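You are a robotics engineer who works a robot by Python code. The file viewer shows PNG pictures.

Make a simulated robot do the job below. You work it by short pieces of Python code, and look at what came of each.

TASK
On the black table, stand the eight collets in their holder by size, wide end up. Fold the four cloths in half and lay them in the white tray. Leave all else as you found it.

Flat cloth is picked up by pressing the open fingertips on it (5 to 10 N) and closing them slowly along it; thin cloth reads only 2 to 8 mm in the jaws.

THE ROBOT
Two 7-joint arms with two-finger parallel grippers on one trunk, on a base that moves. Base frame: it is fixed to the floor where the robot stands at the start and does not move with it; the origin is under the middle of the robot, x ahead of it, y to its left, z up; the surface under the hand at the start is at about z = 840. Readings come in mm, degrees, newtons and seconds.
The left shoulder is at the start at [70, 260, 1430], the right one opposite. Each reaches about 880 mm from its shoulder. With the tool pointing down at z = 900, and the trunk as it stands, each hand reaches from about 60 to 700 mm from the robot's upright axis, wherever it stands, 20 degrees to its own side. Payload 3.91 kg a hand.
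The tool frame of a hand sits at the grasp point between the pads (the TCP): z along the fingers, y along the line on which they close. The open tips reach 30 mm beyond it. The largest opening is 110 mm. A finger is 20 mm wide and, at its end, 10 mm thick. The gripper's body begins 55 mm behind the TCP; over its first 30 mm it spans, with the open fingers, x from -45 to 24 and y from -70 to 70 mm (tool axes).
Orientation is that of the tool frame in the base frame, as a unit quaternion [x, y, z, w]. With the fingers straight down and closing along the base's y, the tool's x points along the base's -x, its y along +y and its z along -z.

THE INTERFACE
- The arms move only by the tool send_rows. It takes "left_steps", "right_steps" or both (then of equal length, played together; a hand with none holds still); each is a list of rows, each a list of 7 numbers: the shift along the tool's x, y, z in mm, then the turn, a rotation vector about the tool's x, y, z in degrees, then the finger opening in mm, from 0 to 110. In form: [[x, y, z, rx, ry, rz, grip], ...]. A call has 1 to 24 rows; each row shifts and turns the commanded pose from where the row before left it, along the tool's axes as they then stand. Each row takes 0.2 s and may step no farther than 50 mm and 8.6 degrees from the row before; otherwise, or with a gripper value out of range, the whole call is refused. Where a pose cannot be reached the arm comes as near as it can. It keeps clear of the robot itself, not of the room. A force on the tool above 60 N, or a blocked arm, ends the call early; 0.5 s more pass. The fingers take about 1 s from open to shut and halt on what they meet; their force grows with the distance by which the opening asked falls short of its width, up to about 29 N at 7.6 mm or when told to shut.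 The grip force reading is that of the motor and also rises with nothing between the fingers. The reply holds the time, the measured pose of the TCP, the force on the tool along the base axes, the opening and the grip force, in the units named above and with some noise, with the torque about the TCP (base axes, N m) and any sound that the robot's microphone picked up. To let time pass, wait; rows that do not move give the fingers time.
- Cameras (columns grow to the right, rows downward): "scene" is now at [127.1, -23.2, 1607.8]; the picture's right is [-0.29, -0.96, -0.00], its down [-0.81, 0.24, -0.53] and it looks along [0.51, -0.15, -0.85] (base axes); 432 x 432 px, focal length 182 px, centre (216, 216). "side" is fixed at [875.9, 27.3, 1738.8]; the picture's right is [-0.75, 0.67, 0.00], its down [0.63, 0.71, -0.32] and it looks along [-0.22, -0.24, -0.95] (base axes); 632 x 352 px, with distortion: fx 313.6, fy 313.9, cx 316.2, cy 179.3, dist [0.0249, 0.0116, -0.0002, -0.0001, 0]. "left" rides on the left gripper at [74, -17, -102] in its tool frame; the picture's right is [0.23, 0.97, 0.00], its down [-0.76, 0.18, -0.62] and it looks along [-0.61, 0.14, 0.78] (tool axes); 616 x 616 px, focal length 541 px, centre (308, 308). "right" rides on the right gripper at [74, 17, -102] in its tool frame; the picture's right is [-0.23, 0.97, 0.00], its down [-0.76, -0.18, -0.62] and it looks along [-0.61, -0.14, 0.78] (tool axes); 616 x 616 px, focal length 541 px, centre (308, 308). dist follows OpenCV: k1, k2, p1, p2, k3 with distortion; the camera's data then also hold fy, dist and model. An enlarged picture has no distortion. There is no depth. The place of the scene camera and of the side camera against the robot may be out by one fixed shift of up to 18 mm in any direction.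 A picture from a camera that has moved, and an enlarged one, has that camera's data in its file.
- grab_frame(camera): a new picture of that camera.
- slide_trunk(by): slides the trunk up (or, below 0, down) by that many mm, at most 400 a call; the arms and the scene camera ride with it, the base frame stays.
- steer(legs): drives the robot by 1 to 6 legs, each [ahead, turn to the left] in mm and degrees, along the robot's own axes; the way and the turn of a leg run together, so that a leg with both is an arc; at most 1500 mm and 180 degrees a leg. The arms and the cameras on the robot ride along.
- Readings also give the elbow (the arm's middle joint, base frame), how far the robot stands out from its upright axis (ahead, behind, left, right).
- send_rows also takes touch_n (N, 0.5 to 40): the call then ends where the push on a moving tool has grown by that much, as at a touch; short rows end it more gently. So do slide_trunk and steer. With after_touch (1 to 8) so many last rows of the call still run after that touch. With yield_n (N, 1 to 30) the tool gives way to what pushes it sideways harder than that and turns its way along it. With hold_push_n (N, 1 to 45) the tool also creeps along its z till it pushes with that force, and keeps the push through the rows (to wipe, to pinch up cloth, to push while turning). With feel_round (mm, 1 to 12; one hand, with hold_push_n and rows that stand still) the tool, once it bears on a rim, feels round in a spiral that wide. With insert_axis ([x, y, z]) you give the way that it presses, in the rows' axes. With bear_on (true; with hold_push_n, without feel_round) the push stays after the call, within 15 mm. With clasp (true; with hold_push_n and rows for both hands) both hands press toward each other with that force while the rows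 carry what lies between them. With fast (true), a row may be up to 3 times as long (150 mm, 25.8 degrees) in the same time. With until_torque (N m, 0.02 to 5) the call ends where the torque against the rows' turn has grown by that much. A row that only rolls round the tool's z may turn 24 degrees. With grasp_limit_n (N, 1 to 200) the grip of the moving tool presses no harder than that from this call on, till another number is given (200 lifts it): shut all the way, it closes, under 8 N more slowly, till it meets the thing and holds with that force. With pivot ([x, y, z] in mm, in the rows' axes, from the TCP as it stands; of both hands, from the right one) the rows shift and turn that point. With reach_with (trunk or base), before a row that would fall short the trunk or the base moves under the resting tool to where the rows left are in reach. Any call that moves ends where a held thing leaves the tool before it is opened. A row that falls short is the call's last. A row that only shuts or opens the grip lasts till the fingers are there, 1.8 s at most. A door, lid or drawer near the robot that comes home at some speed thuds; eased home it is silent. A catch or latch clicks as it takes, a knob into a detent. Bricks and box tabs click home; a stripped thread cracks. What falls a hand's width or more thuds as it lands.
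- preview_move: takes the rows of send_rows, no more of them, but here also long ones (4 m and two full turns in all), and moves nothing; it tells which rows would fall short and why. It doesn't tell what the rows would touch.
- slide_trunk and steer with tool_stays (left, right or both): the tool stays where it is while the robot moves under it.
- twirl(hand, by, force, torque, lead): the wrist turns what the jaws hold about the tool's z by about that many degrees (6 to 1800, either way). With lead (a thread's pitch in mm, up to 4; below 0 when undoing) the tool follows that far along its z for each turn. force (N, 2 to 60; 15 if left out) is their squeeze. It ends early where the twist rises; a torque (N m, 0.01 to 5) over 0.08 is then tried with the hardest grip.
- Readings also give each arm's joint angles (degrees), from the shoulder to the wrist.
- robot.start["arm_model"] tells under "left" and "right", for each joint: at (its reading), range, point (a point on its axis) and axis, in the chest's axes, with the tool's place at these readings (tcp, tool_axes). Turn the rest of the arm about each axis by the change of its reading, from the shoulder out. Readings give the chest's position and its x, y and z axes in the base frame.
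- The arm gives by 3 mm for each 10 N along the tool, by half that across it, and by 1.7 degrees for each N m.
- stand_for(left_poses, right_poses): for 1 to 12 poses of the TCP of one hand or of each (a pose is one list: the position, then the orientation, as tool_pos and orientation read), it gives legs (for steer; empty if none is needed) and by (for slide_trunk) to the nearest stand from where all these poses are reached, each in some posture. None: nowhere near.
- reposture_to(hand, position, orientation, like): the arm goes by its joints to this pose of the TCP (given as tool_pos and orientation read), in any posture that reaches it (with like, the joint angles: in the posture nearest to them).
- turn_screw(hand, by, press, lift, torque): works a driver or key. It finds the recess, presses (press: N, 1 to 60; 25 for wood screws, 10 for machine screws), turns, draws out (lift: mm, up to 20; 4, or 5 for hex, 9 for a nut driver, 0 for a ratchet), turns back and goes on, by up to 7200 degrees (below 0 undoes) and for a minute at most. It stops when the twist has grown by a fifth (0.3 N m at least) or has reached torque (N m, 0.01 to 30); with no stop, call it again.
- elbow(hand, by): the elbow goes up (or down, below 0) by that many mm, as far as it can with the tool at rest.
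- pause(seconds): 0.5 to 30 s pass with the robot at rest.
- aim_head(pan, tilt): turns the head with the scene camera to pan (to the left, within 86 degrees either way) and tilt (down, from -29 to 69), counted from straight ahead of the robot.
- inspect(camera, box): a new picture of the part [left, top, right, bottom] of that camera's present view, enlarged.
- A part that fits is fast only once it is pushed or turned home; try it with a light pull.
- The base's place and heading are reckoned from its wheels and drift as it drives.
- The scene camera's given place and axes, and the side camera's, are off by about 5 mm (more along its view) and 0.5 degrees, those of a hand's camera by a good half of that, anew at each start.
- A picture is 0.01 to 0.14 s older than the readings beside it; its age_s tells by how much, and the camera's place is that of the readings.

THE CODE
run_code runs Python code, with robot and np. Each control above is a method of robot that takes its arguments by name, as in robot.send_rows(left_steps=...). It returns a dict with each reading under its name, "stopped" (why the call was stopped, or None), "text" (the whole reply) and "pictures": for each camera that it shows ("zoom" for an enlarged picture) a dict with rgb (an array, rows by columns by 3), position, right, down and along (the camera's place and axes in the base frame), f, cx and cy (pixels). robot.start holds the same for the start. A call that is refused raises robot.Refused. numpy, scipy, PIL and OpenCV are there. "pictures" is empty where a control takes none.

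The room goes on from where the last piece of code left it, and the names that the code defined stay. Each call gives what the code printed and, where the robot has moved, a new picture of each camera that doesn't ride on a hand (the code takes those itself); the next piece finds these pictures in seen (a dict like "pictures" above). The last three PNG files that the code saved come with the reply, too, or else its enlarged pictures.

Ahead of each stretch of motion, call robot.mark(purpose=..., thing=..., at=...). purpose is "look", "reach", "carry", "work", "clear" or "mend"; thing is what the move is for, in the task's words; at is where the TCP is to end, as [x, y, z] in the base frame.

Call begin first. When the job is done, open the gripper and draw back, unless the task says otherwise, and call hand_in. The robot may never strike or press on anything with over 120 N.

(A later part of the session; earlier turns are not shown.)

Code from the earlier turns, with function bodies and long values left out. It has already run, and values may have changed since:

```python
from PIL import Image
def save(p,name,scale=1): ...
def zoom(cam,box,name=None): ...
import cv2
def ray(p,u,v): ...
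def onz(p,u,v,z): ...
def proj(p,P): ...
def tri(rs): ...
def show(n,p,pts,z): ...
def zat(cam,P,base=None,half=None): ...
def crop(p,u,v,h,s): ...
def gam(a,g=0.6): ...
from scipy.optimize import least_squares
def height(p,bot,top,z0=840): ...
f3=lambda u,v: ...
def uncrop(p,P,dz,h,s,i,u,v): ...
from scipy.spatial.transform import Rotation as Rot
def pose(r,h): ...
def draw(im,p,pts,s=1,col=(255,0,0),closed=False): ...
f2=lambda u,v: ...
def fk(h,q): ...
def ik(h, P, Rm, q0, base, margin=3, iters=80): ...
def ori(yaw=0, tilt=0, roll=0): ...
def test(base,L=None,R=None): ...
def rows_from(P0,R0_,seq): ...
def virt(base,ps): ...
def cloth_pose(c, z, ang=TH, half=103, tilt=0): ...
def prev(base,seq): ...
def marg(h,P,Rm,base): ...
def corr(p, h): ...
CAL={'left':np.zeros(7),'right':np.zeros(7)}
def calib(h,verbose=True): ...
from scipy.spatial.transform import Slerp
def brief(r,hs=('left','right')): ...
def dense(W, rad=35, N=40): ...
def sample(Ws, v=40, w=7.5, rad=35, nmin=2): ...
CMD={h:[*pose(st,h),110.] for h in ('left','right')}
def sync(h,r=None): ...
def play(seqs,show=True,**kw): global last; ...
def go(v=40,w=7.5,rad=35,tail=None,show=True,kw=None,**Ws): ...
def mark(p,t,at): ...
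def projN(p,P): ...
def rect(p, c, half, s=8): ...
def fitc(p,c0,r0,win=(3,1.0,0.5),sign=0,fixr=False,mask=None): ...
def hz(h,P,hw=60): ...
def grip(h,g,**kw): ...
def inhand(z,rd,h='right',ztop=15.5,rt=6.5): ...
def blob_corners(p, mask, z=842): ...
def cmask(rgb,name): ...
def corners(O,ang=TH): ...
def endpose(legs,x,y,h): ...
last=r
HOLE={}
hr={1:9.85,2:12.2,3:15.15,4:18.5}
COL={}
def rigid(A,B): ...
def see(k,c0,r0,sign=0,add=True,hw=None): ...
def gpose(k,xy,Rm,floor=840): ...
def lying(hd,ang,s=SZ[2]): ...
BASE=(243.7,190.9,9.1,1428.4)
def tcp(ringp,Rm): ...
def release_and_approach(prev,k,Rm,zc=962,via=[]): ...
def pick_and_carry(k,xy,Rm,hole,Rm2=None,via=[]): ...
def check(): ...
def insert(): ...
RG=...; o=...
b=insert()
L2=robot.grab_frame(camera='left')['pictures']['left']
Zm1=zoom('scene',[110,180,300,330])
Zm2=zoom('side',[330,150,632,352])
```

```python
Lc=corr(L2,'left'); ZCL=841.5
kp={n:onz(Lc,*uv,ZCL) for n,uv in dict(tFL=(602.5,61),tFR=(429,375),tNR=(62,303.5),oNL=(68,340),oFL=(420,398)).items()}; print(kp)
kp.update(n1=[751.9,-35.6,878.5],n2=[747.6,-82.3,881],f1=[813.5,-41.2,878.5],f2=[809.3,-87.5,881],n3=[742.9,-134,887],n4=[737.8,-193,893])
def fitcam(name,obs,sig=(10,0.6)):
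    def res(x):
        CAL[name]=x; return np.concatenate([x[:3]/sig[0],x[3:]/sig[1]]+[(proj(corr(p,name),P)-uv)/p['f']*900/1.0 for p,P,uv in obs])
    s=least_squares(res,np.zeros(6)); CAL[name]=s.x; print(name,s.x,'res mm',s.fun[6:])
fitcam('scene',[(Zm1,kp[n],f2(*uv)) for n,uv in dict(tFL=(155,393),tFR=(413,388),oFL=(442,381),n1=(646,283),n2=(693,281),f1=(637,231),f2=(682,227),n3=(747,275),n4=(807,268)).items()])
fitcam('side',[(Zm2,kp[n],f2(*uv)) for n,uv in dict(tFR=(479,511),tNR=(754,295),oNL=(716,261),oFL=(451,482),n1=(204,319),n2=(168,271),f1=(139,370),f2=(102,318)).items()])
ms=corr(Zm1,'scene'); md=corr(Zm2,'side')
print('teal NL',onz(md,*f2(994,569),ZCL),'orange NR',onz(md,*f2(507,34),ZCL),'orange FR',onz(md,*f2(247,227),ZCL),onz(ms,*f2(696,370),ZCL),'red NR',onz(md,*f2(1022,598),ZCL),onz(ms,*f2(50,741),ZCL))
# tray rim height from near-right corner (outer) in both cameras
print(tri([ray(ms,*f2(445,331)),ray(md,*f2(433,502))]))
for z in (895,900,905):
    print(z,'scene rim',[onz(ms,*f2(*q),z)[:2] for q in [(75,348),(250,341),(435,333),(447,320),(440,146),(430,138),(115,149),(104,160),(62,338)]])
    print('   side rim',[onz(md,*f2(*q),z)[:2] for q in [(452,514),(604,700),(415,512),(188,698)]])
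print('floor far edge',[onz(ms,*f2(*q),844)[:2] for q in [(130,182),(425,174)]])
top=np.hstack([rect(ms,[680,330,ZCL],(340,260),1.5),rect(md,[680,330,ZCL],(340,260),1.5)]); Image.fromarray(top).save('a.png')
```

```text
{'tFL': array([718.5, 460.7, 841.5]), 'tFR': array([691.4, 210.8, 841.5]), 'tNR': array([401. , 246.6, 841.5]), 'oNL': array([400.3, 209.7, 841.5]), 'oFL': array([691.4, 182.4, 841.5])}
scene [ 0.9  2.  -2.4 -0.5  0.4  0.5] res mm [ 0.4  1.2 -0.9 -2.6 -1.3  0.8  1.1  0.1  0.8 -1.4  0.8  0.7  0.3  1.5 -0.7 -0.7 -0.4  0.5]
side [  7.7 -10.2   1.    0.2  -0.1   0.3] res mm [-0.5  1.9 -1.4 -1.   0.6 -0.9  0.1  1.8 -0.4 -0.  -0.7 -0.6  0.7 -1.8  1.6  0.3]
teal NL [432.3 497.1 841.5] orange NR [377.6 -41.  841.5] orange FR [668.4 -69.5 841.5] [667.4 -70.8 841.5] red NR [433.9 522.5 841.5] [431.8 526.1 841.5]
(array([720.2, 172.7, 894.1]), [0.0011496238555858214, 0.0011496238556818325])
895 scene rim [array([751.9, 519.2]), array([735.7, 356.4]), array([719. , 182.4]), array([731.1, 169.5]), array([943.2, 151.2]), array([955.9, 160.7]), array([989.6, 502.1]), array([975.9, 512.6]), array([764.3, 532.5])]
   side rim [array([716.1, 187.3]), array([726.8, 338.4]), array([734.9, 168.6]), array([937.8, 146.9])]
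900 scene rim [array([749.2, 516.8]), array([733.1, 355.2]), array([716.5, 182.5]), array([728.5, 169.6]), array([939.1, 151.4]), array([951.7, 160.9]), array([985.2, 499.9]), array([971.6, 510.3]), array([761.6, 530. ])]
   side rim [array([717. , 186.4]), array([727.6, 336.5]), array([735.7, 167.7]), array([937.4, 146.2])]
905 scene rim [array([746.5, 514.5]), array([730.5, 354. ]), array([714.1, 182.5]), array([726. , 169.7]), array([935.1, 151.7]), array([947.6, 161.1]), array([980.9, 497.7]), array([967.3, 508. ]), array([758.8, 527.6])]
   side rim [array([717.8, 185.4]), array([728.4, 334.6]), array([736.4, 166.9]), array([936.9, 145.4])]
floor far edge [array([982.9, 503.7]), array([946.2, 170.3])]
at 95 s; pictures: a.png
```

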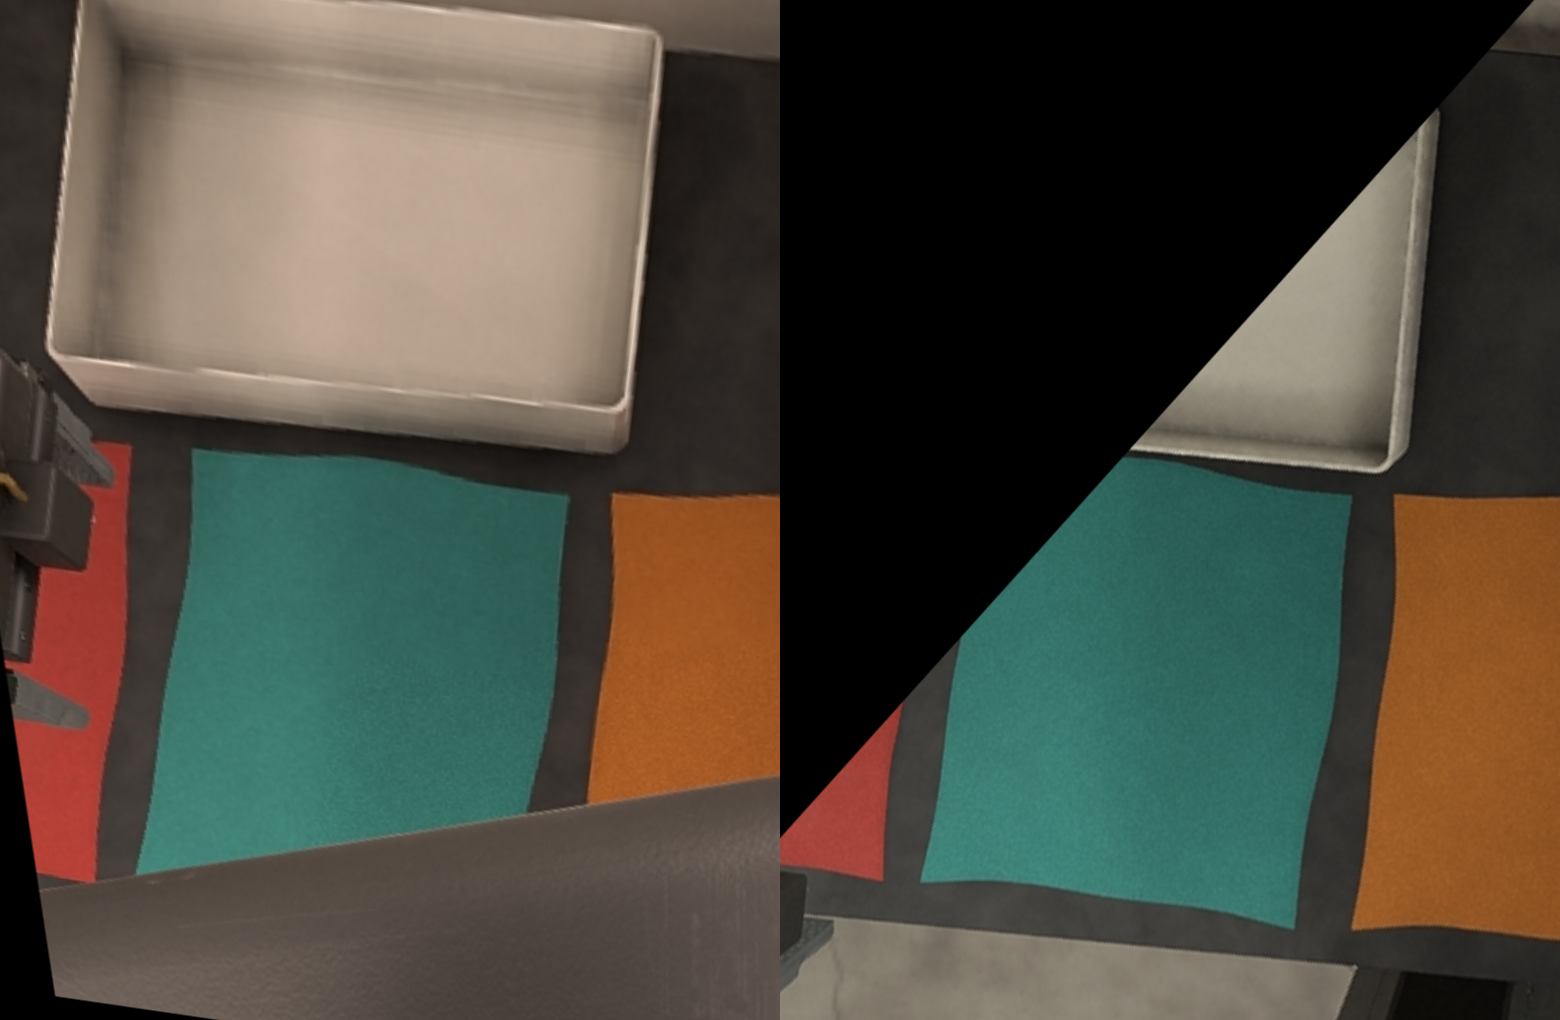

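```python
def outline(p,name,c,half=(190,170),s=2):
    im=rect(p,[c[0],c[1],ZCL],half,s); m=cmask(im,name)
    cs_,_=cv2.findContours(m,cv2.RETR_EXTERNAL,cv2.CHAIN_APPROX_NONE); k=max(cs_,key=cv2.contourArea)[:,0]
    return np.c_[c[0]+half[0]-k[:,1]/s,c[1]+half[1]-k[:,0]/s]
def local(O,c,ang): return (np.array(O)-c[:2])@Rot.from_euler('z',ang,degrees=True).as_matrix()[:2,:2]
cT=np.array([560.8,353.8]); aT=-6.66
for nm,p in (('scene',ms),('side',md),('left',Lc)):
    Q=local(outline(p,'teal',cT),cT,aT)
    print(nm,{y:(Q[abs(Q[:,1]-y)<1.5,0].min().round(1).item(),Q[abs(Q[:,1]-y)<1.5,0].max().round(1).item()) for y in (-105,-50,0,50,100) if (abs(Q[:,1]-y)<1.5).any()},'mid',Q[abs(Q[:,0])<1.5,1].min().round(1),Q[abs(Q[:,0])<1.5,1].max().round(1))
def pair(c,zt,ang,tilt,g,half):
    # poses of both TCPs for fingertips centred on c at height zt
    (PLh,RLh),(PRh,RRh)=cloth_pose(c,zt,ang,half,tilt)
    return (PLh-RLh.apply([0,0,30]),RLh,g),(PRh-RRh.apply([0,0,30]),RRh,g)
def pw(ws): return dict(left=[w[0] for w in ws],right=[w[1] for w in ws])
TC=np.array([851,340.]); TA=-5.5
def tray(s,t=0): return TC+Rot.from_euler('z',TA,degrees=True).apply([s,t,0])[:2]
ws=[pair(cT,900,aT,0,50,103),pair(cT,842,aT,0,50,103),pair(cT+[15,0],1000,aT,0,0,103),pair(tray(-160),1050,TA,10,0,103),pair(tray(80),1045,TA,22,0,103),pair(tray(80),975,TA,22,0,103),pair(tray(-40),852,TA,22,0,103)]
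W=pw(ws); W['right']=[(CMD['right'][0]+[0,0,75],CMD['right'][1],40)]+W['right']; W['left']=[tuple(CMD['left'])]+W['left']
print(robot.preview_move(**{h+'_steps':rows_from(*CMD[h][:2],W[h]) for h in W})['text'])
```

```text
scene {-105: (-74.0, 145.3), -50: (-89.5, 148.9), 0: (-102.8, 154.4), 50: (-117.2, 151.4), 100: (-131.2, 148.0)} mid -131.0 125.0
side {-105: (-145.2, 144.8), -50: (-140.1, 148.6), 0: (-140.5, 154.1), 50: (-137.9, 120.2), 100: (-141.2, 50.4)} mid -133.5 121.2
left {-105: (-144.7, 144.6), -50: (-134.9, 148.3), 0: (-128.9, 146.9), 50: (-138.9, 149.4), 100: (-74.4, 145.9)} mid -132.8 118.0
every row is in reach
at 95 s; pictures: scene, side
```

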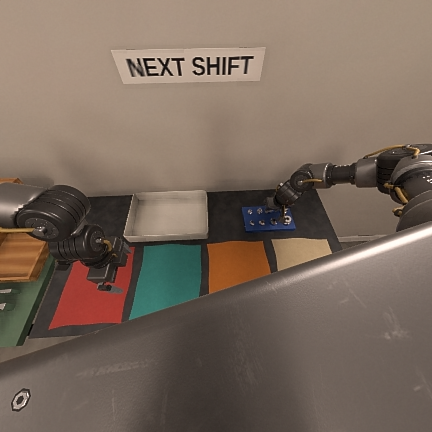

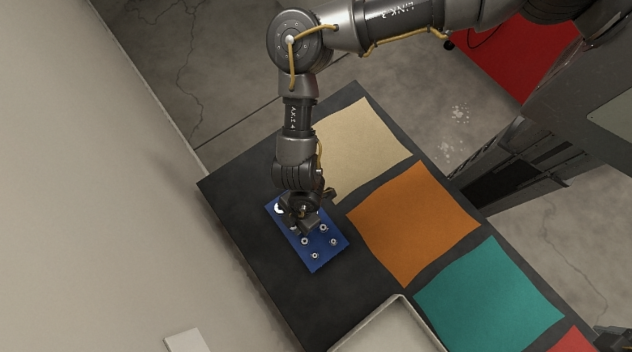

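```python
def world(c,ang,q): return np.array(c[:2])+Rot.from_euler('z',ang,degrees=True).apply([q[0],q[1],0])[:2]
gc=world(cT,aT,(1.2,-6)); ga=-7.3; GH=102; OP=52
P,R0_,_=CMD['right']; mark('clear','second largest collet',P+[0,0,70]); grip('right',40)
a=pair(gc,905,ga,0,OP,GH); b=pair(gc,846,ga,0,OP,GH)
sync('left'); PLn,RLn,_=CMD['left']
mark('reach','teal cloth',b[1][0])
Wl=[(PLn,RLn,110),(PLn+(a[0][0]-PLn)*0.5,a[0][1],80),a[0],b[0]]
Wr=[(P+[-8,0,72],R0_,40),(np.array([640,110,975]),ori(52,5),OP),a[1],b[1]]
r=go(left=Wl,right=Wr,v=38,rad=40)
La=robot.grab_frame(camera='left')['pictures']['left']; Ra=robot.grab_frame(camera='right')['pictures']['right']
Image.fromarray(np.hstack([La['rgb'],Ra['rgb']])).save('a.png'); zoom('side',[255,175,375,280],'b.png');
print([CMD[h][0]-pose(last,h)[0] for h in CMD])
```

```text
t=95.4 stopped=None
 right pos [799.5, -138.5, 896.3] q [0.002, 0.991, 0.002, 0.137] F [-0.1, -0.2, -0.1] w 39.6 gf 0.1 J [61, 52, -103, 88, -40, -26, 127]
 base [240.4, 189.3, 9.2] chest [243.9, 192.0, 1426.5] right joints allow a turn about the tool's z of: [50.0, -310.0]
t=99.3 stopped=None
 left pos [574.2, 449.6, 875.9] q [0.752, 0.659, 0.001, -0.001] F [0.1, 0.3, 0.1] w 52.4 gf 0.0 J [68, 25, -124, 103, -50, -28, 57]
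 right pos [548.4, 247.3, 873.9] q [-0.661, 0.75, -0.003, 0.0] F [-0.3, 0.1, 0.2] w 50.8 gf 0.0 J [63, -7, -121, 90, -63, -27, 115]
 base [240.4, 189.3, 9.2] chest [243.7, 192.1, 1426.6] left joints allow a turn about the tool's z of: [240.0, -120.0] | right joints allow a turn about the tool's z of: [70.0, -300.0]
[array([ 0.1, -0.7,  0.1]), array([-0.1, -0.8,  2.1])]
at 99 s; pictures: scene, side, a.png, b.png
```

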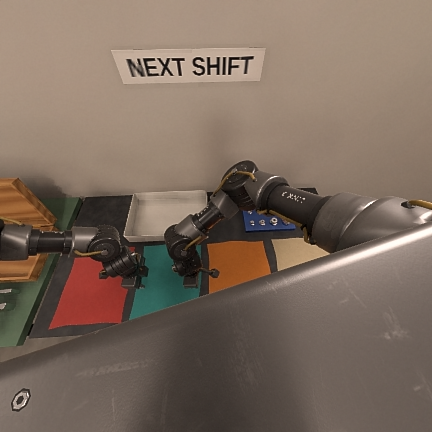

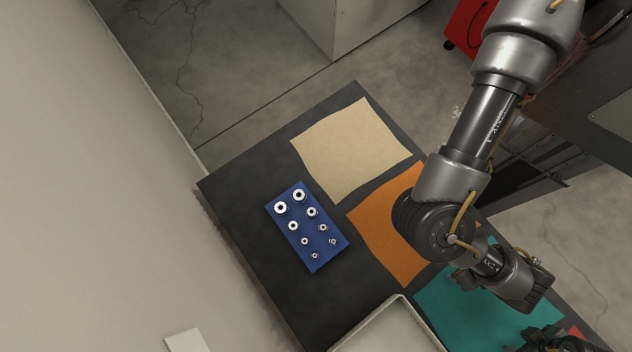

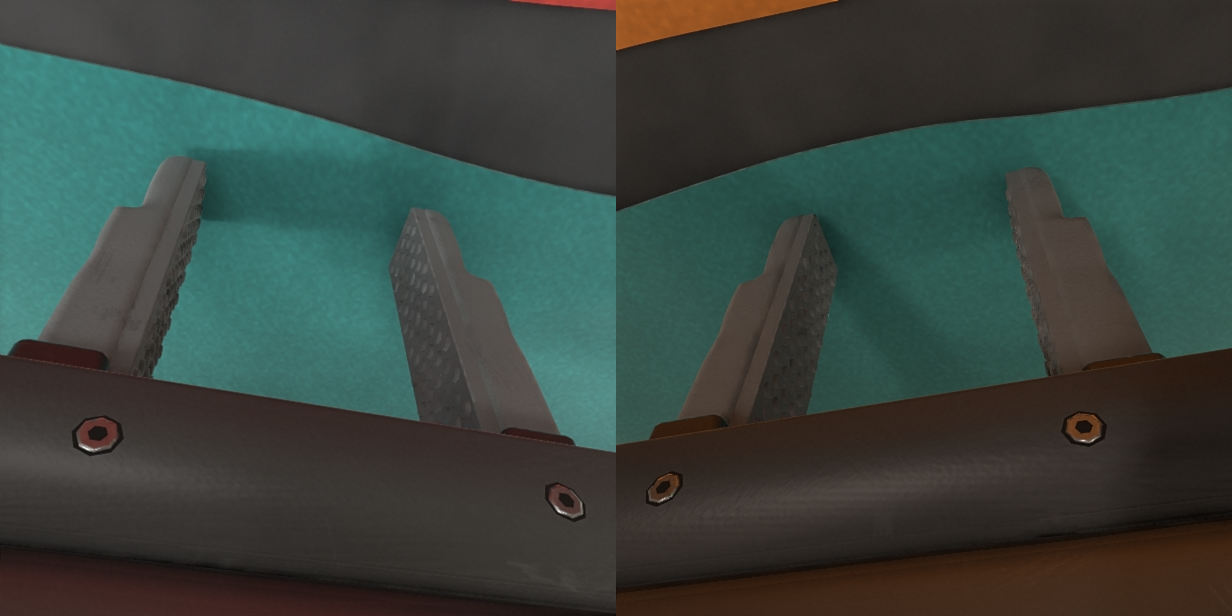

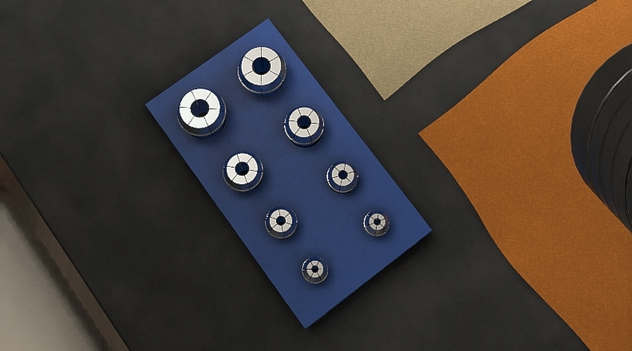

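```python
def hands(name='a.png'):
    La=robot.grab_frame(camera='left')['pictures']['left']; Ra=robot.grab_frame(camera='right')['pictures']['right']
    Image.fromarray(np.hstack([La['rgb'],Ra['rgb']])).save(name); return corr(La,'left'),corr(Ra,'right')
def pinch(op=OP,push=7,still=6):
    gs=[op]*still+list(np.linspace(op,0,10)[1:])
    return play({h:[(CMD[h][0],CMD[h][1],float(g)) for g in gs] for h in ('left','right')},hold_push_n=push)
mark('work','teal cloth',CMD['right'][0])
r=pinch(); hands(); zoom('scene',[100,215,230,335],'b.png');
```

```text
t=102.8 stopped=None
 left pos [574.1, 448.8, 871.4] q [0.752, 0.659, 0.002, 0.001] F [-0.4, -0.9, 6.2] w 2.4 gf 28.7 J [68, 25, -124, 102, -50, -28, 57]
 right pos [547.6, 247.9, 871.7] q [-0.661, 0.75, 0.001, 0.001] F [-0.3, 0.9, 7.6] w 2.4 gf 29.2 J [62, -7, -121, 90, -62, -27, 114]
 base [240.4, 189.3, 9.2] chest [242.7, 191.8, 1426.6] left joints allow a turn about the tool's z of: [230.0, -130.0] | right joints allow a turn about the tool's z of: [70.0, -300.0]
at 103 s; pictures: scene, side, a.png, b.png
```

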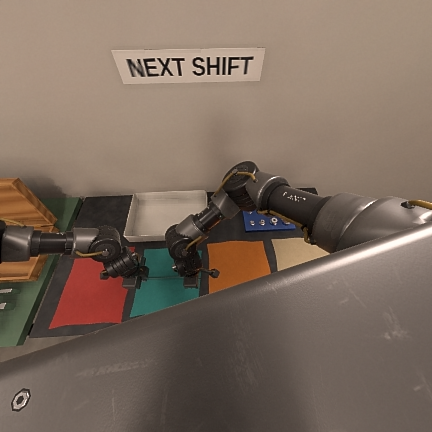

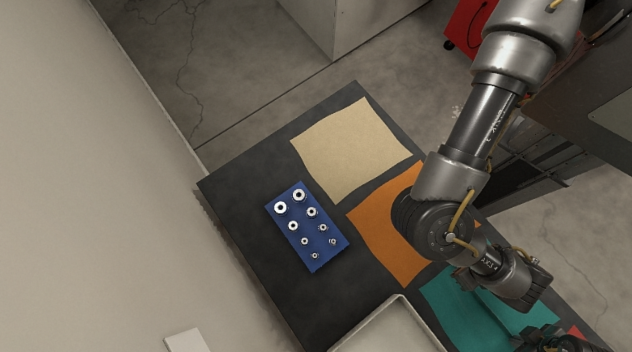

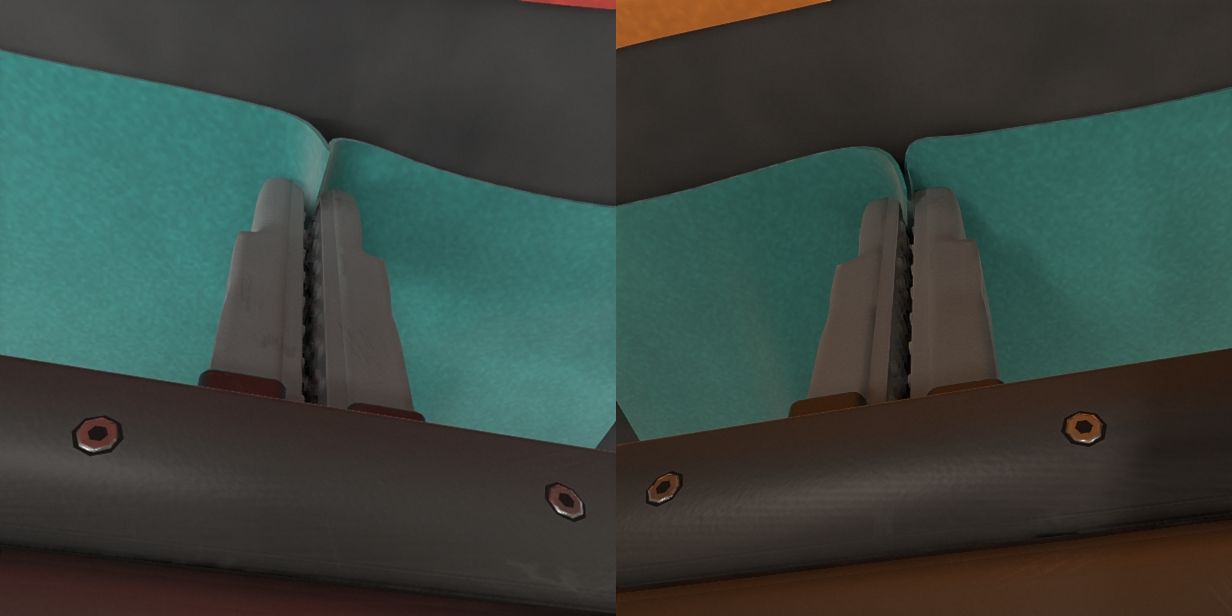

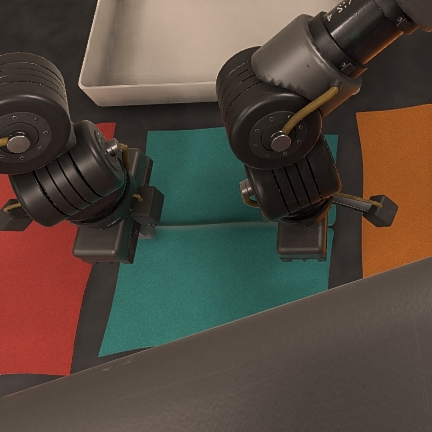

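```python
def unload():
    for h in CMD: sync(h); CMD[h][0]=CMD[h][0]-[0,0,0.3*max(0,last[h+'_contact_force'][2])]
unload()
mark('work','teal cloth',pair(tray(-200,4),1045,TA,6,0,GH)[1][0])
r=go(**pw([pair(gc+[5,0],990,ga,0,0,GH),pair(tray(-200,4),1045,TA,6,0,GH)]),v=28,rad=50)
hands(); zoom('scene',[90,170,250,330],'b.png'); zoom('side',[330,180,632,352],'c.png');
```

```text
t=105.3 stopped=None
 left pos [660.2, 465.7, 1074.5] q [0.738, 0.673, 0.034, 0.037] F [0.0, -1.5, 0.1] w 2.4 gf 29.5 J [93, 30, -115, 118, -66, -14, 71]
 right pos [639.8, 262.7, 1075.3] q [-0.671, 0.74, -0.039, 0.035] F [0.2, 1.6, 0.0] w 2.4 gf 29.1 J [94, -7, -114, 107, -69, -8, 128]
 base [240.4, 189.3, 9.2] chest [243.7, 192.3, 1426.0] left joints allow a turn about the tool's z of: [240.0, -100.0] | right joints allow a turn about the tool's z of: [40.0, -290.0]
at 107 s; pictures: scene, side, a.png, b.png, c.png
```

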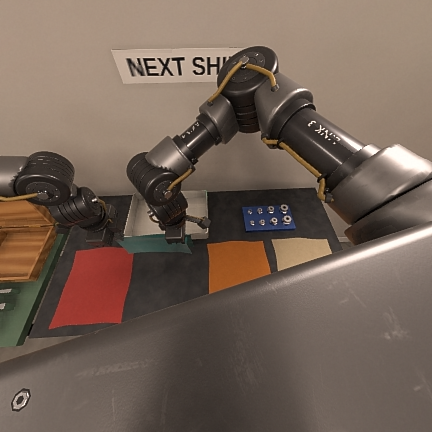

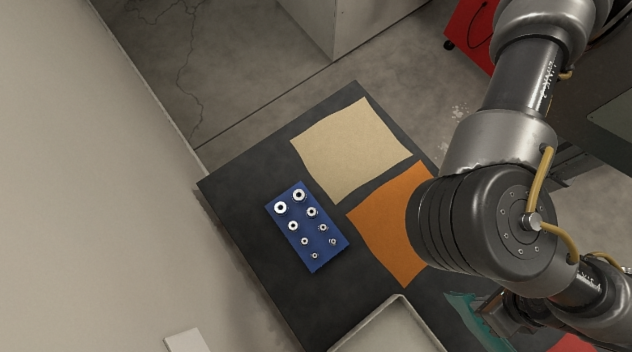

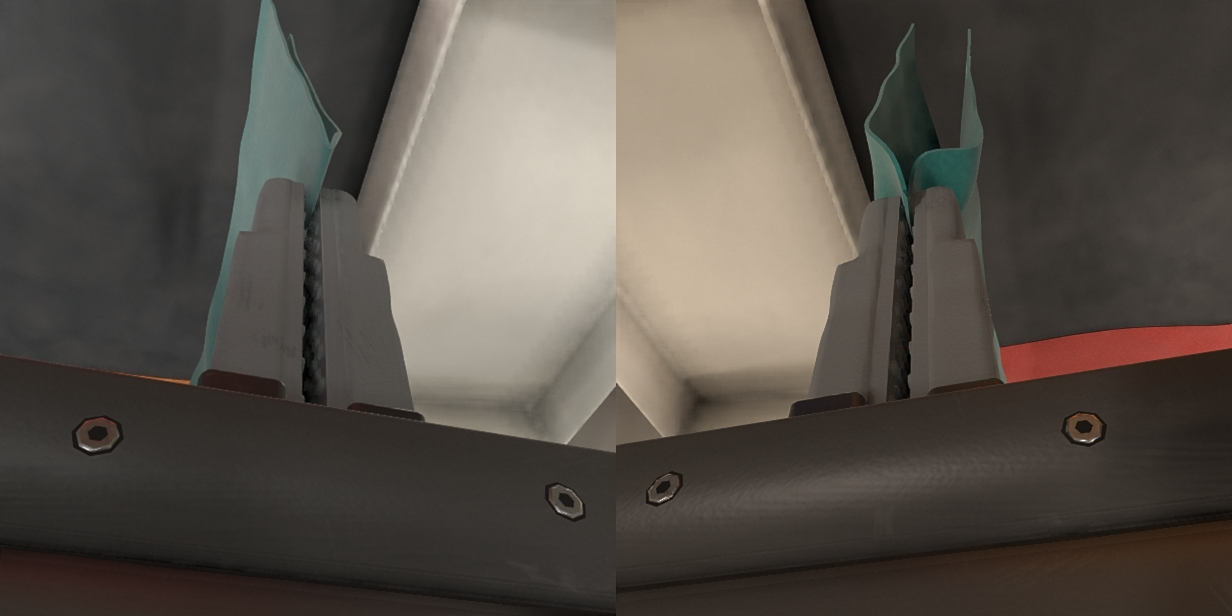

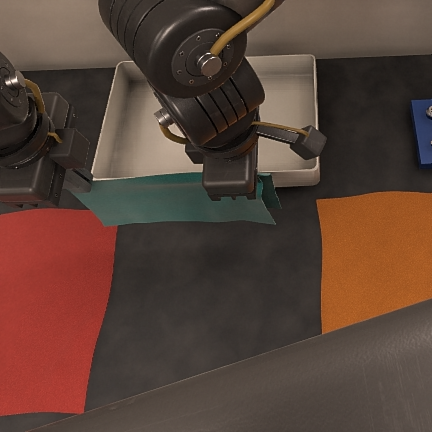

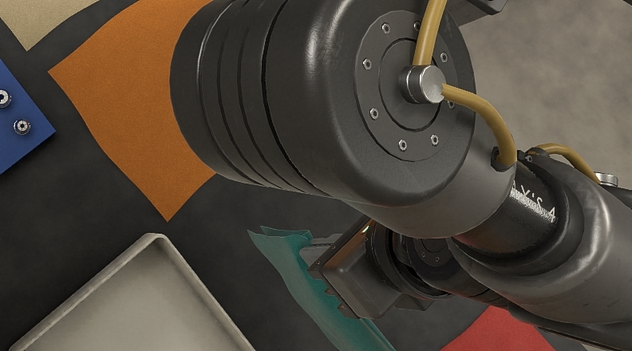

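```python
Lh,Rh=hands('a.png'); zs=corr(zoom('scene',[90,170,250,330]),'scene'); zsd=corr(zoom('side',[330,180,632,352]),'side')
for n,rs in dict(Rnear=[ray(zs,276,224),ray(Rh,353,30)],Rfar=[ray(zs,282,209),ray(Rh,296,24)],Rfar2=[ray(zsd,247,231),ray(Rh,296,24)],Rnear2=[ray(zsd,260,226),ray(Rh,353,30)],Lnear=[ray(zs,105,226),ray(Lh,268,-6)]).items():
    P,e=tri(rs); print(n,P,local(P[:2],TC,TA),e)
print('tray inner near wall (left cam)',[local(onz(Lh,*q,899)[:2],TC,TA) for q in [(466,0),(372,252)]],'(right cam)',[local(onz(Rh,*q,899)[:2],TC,TA) for q in [(757-616,0),(852-616,252)]])
```

```text
Rnear [628.3 244.6 919.5] [-212.5 -116.3] [0.030358891223894752, 0.030358891223863753]
Rfar [651.  234.8 918.2] [-189.  -123.9] [0.6004392459469737, 0.600439245947022]
Rfar2 [647.7 232.8 938.7] [-192.1 -126.2] [0.9484612469438486, 0.9484612469438811]
Rnear2 [628.  244.1 923.6] [-212.8 -116.9] [0.30142941793576844, 0.3014294179358227]
Lnear [660.  493.  915.7] [-204.7  134. ] [2.6227862915740676, 2.622786291573885]
tray inner near wall (left cam) [array([-117.7,  149.5]), array([-118.3,   10. ])] (right cam) [array([-117.2, -144.4]), array([-118. ,   -2.6])]
at 107 s; pictures: a.png
```

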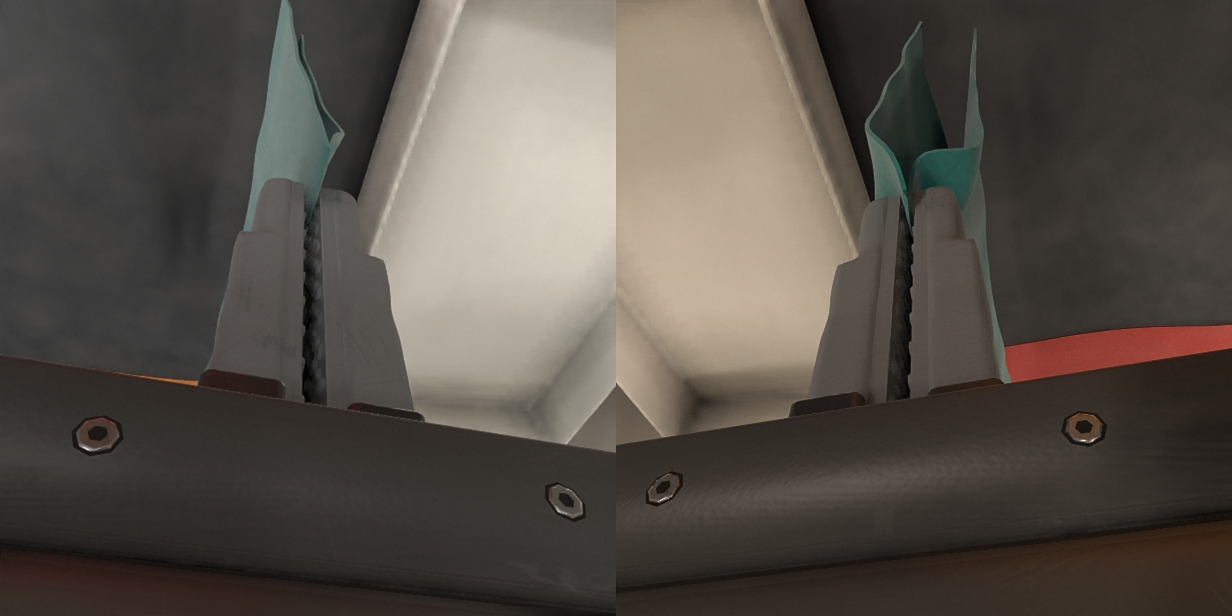

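```python
def multi(parts,**kw):
    # one flowing motion from several stretches with their own speeds
    Ws={h:[tuple(CMD[h])]+[w[i] for w,_ in parts] for i,h in enumerate(('left','right'))}
    vs=np.array([v for _,v in parts],float); rad=kw.pop('rad',30); w=kw.pop('w',7)
    D={h:dense(W,rad) for h,W in Ws.items()}; N=len(D['left'][0])
    idx=np.arange(N-1); seg=np.clip((idx+19)//78,0,len(parts)-1); vv=vs[seg]
    ds=np.max([np.maximum.reduce([np.linalg.norm(np.diff(p,axis=0),axis=1)/vv,np.degrees((R[:-1].inv()*R[1:]).magnitude())/w,abs(np.diff(g))/22]) for p,R,g in D.values()],axis=0)+1e-9
    s=np.r_[0,np.cumsum(ds)]; T=s[-1]; n=int(np.ceil(T+1.0)); wt=np.ones(n); wt[0]=0.5; wt[-1]=0.5; ts=np.cumsum(wt)/wt.sum()*T; ts[-1]=T
    out={}
    for h,(p,R,g) in D.items():
        Rs=Slerp(s,R)(np.clip(ts,0,T)); out[h]=[(np.array([np.interp(t,s,p[:,k]) for k in range(3)]),Rs[i],float(np.interp(t,s,g))) for i,t in enumerate(ts)]
    return out
def pv(S):
    k=max(1,int(np.ceil(len(S['left'])/23))); ii=list(range(k-1,len(S['left']),k))+[len(S['left'])-1]
    return robot.preview_move(**{h+'_steps':rows_from(*CMD[h][:2],[S[h][i] for i in ii]) for h in S})['text']
def lay_parts(zf,t,half,s0=80,s1=-55):
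    return [(pair(tray(-130,t),1060,TA,11,0,half),26),(pair(tray(s0-25,t),1056,TA,22,0,half),30),(pair(tray(s0,t),zf+158,TA,22,0,half),20),(pair(tray(s0-4,t),zf+134,TA,22,0,half),16),(pair(tray(s0-40,t),zf+96,TA,21,0,half),18),(pair(tray(s1+18,t),zf+24,TA,19,0,half),18),(pair(tray(s1,t),zf+8,TA,18,0,half),10)]
S=multi(lay_parts(844,0,GH-0.7),rad=25); print(len(S['left']),pv(S))
for (P,_,_) in S['left'][::2]: print(local(P[:2],TC,TA),round(P[2]),end='; ')
```

```text
25 every row is in reach
[-190.5  105.1] 1078; [-139.9  101.9] 1087; [-81.1 101.3] 1088; [-21.5 101.3] 1086; [ 37.4 101.3] 1080; [ 60.7 101.3] 1047; [ 65.7 101.3] 1013; [ 45.3 101.3] 985; [ 20.2 101.3] 960; [ -5.8 101.3] 935; [-31.8 101.3] 910; [-53.2 101.3] 891; [-64.3 101.3] 881;
at 107 s; pictures: scene, side
```

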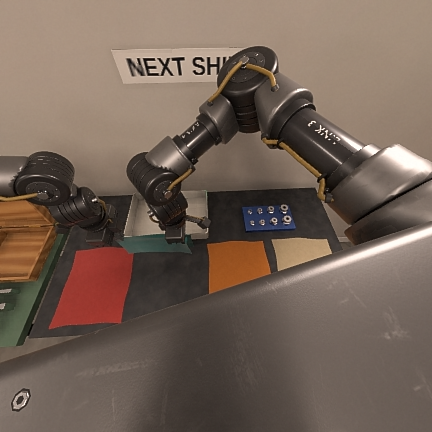

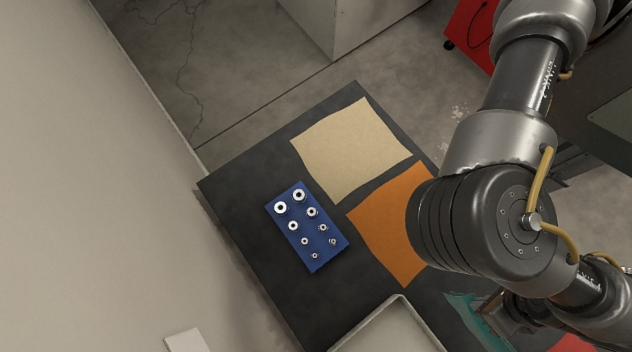

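```python
mark('carry','teal cloth',S['right'][-1][0])
r=play({h:S[h][:12] for h in S}); hands(); zoom('scene',[100,150,240,290],'b.png');
```

```text
t=109.8 stopped=None
 left pos [929.3, 436.2, 1026.9] q [0.728, 0.66, 0.127, 0.139] F [-0.2, -1.5, 0.7] w 2.4 gf 28.9 J [84, 8, -116, 52, -47, -2, 35]
 right pos [909.7, 232.8, 1029.7] q [-0.661, 0.725, -0.144, 0.129] F [-0.1, 1.9, -0.2] w 2.4 gf 29.0 J [87, -5, -124, 58, -56, -8, 83]
 base [240.4, 189.3, 9.2] chest [244.9, 192.2, 1425.6] left joints allow a turn about the tool's z of: [230.0, -310.0] | right joints allow a turn about the tool's z of: [270.0, -270.0]
at 111 s; pictures: scene, side, a.png, b.png
```

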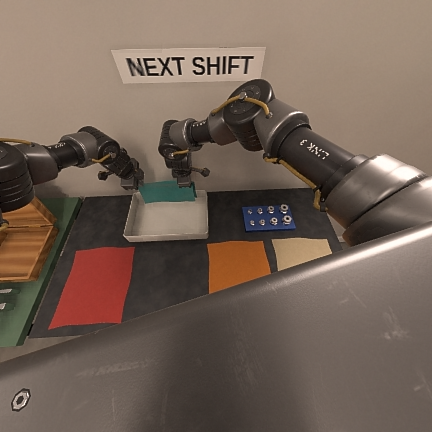

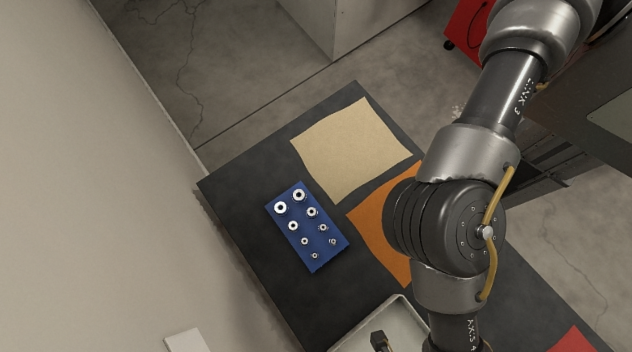

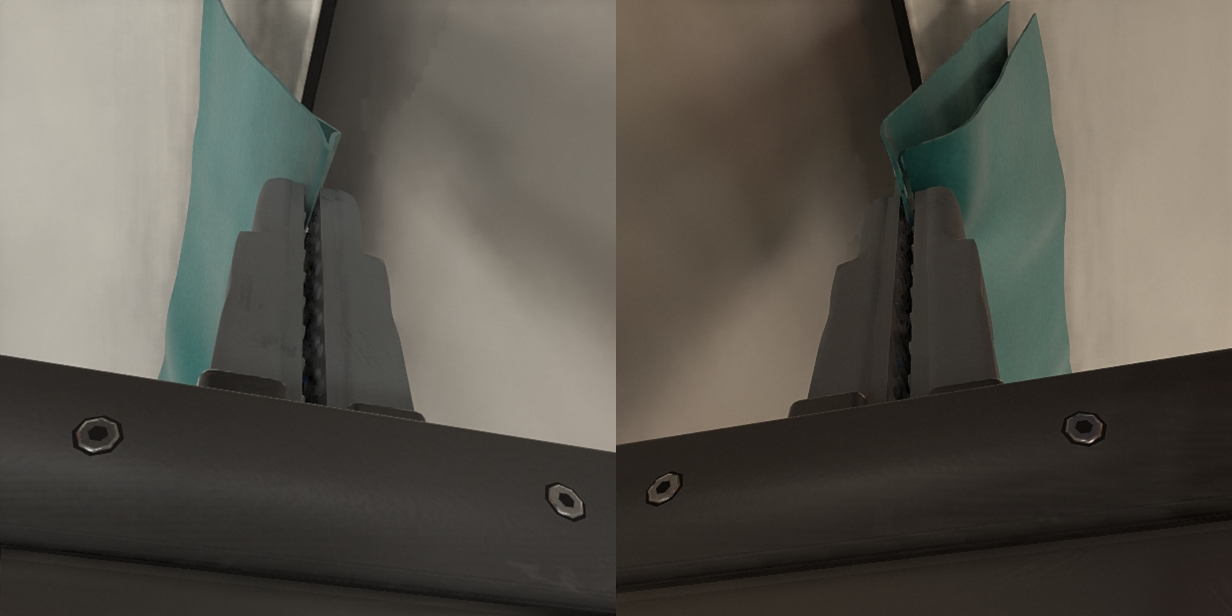

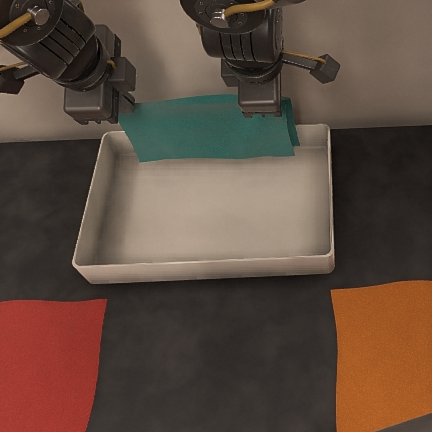

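```python
r=play({h:S[h][12:] for h in S}); hands(); zoom('scene',[110,165,230,285],'b.png'); zoom('side',[320,270,470,352],'c.png');
```

```text
t=115.2 stopped=None
 left pos [797.0, 448.4, 879.3] q [0.73, 0.666, 0.103, 0.117] F [0.0, -1.2, 1.0] w 2.4 gf 28.9 J [70, 16, -121, 69, -35, -17, 39]
 right pos [779.0, 244.9, 880.8] q [-0.664, 0.731, -0.117, 0.106] F [-0.1, 1.2, 0.3] w 2.4 gf 28.4 J [69, -6, -122, 62, -53, -24, 87]
 base [240.4, 189.3, 9.2] chest [244.0, 192.0, 1427.4] left joints allow a turn about the tool's z of: [230.0, -280.0] | right joints allow a turn about the tool's z of: [230.0, -270.0]
at 115 s; pictures: scene, side, a.png, b.png, c.png
```

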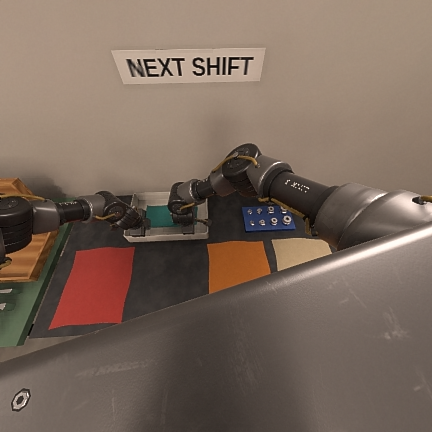

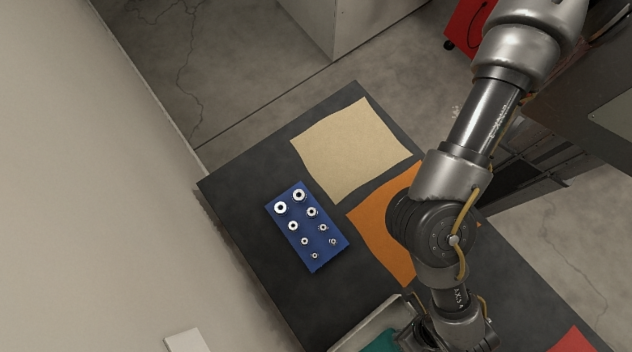

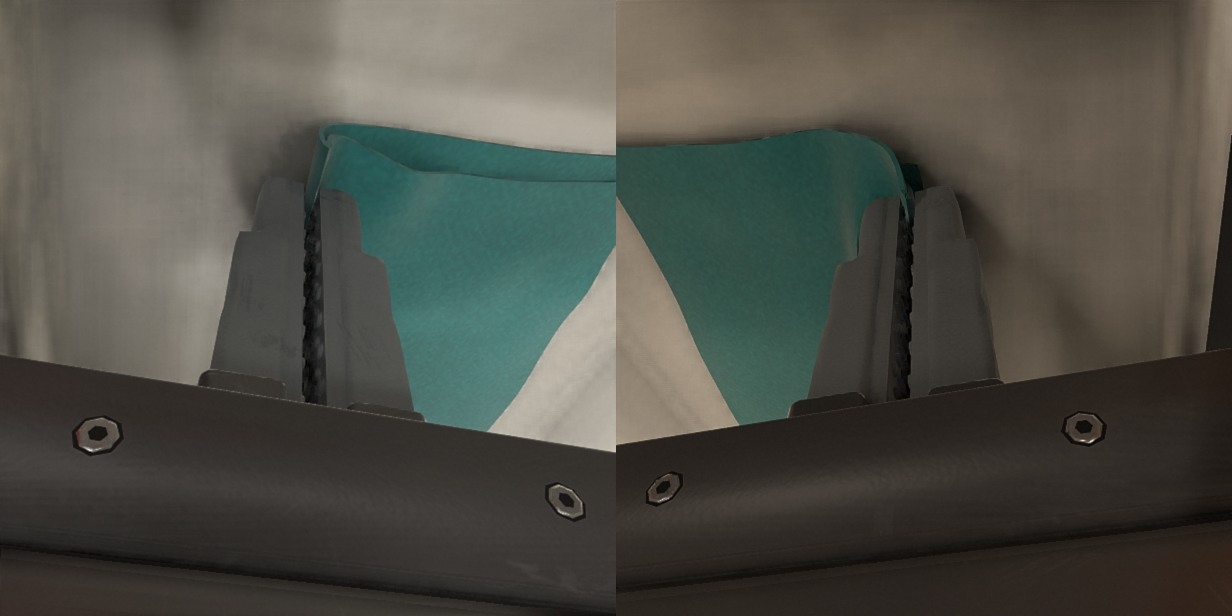

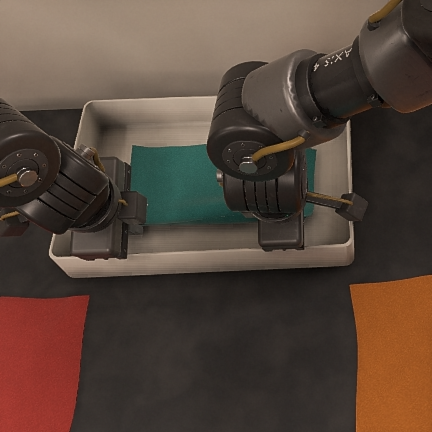

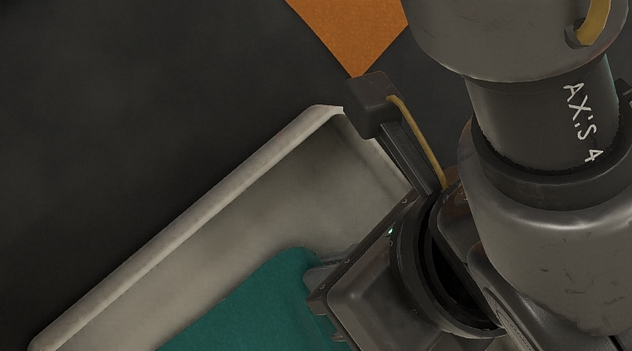

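```python
def midline(p,name,c,ang,inset=25):
    Q=local(outline(p,name,c),c,ang)
    for _ in range(1):
        m=Q[abs(Q[:,0])<6,1]; yr,yl=m.min()+inset,m.max()-inset
        xs=[]
        for y in (yl,yr):
            k=Q[abs(Q[:,1]-y)<1.5,0]; xs.append((k.min()+k.max())/2); print('  y',round(y),'near',k.min().round(1),'far',k.max().round(1))
    A=world(c,ang,(xs[0],yl));B=world(c,ang,(xs[1],yr)); d=A-B
    return (A+B)/2,float(np.degrees(np.arctan2(-d[0],d[1]))),float(np.linalg.norm(d)/2)
gO=midline(md,'orange',np.array([534.3,70.3]),-5.2); print(gO)
def release_ws(zf,t,half,s1=-55):
    return [(pair(tray(s1-12,t),zf+36,TA,18,22,half),14),(pair(tray(s1-25,t),zf+105,TA,12,36,half),28)]
c,a_,hf=gO
ws=[w for w,_ in release_ws(844,0,GH)]+[pair([650,210],950,a_,4,OP,hf),pair(c,915,a_,0,OP,hf),pair(c,842,a_,0,OP,hf),pair(c+[5,25],940,a_,0,0,hf),pair(c+[55,130],1035,a_,0,0,hf),pair(tray(-200),1055,TA,6,0,hf)]
W=pw(ws); print(robot.preview_move(**{h+'_steps':rows_from(*CMD[h][:2],W[h]) for h in W})['text'])
for w in ws[3:]: print([marg(h,*w[i][:2],BASE)[0] for i,h in enumerate(('left','right'))])
```

```text
y 96 near -140.7 far 146.5
  y -108 near -142.8 far 145.5
(array([535.9,  64.2]), -5.6253815655206845, 102.31848989423555)
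every row is in reach
[8, 8]
[8, 26]
[8, 8]
[20, 2]
[20, 14]
at 115 s; pictures: scene, side
```

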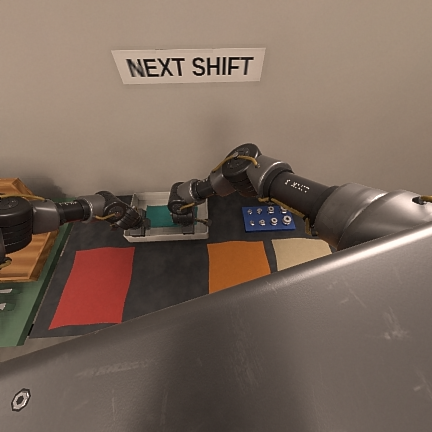

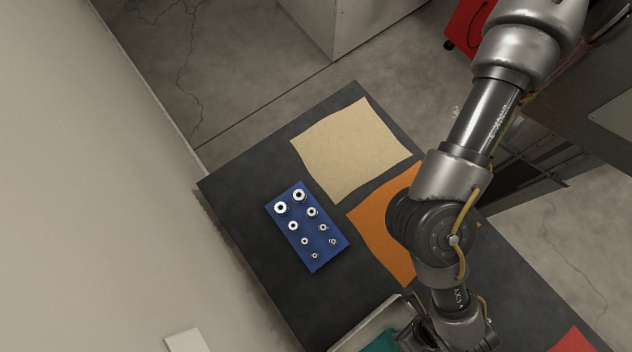

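```python
def release(name,zf,t,half,s1=-55):
    ws=release_ws(zf,t,half,s1); mark('clear',name,ws[-1][0][1][0])
    S0_={h:[(CMD[h][0],CMD[h][1],20.)] for h in ('left','right')}; play(S0_,show=False)
    return play(multi(ws,rad=15))
r=release('teal cloth',844,0,GH-0.7); Lh,Rh=hands(); zoom('scene',[110,165,230,285],'b.png'); zoom('side',[320,270,470,352],'c.png');
```

```text
t=122.2 stopped=None
 left pos [775.8, 450.5, 977.1] q [0.735, 0.671, 0.069, 0.077] F [0.4, 0.0, 0.3] w 36.4 gf 0.1 J [82, 20, -117, 85, -52, -14, 50]
 right pos [756.5, 247.2, 979.1] q [-0.668, 0.737, -0.08, 0.069] F [-0.3, -0.1, -0.2] w 36.4 gf 0.1 J [79, -2, -114, 80, -67, -19, 97]
 base [240.4, 189.3, 9.2] chest [244.0, 192.1, 1426.9] left joints allow a turn about the tool's z of: [230.0, -140.0] | right joints allow a turn about the tool's z of: [80.0, -280.0]
at 122 s; pictures: scene, side, a.png, b.png, c.png
```

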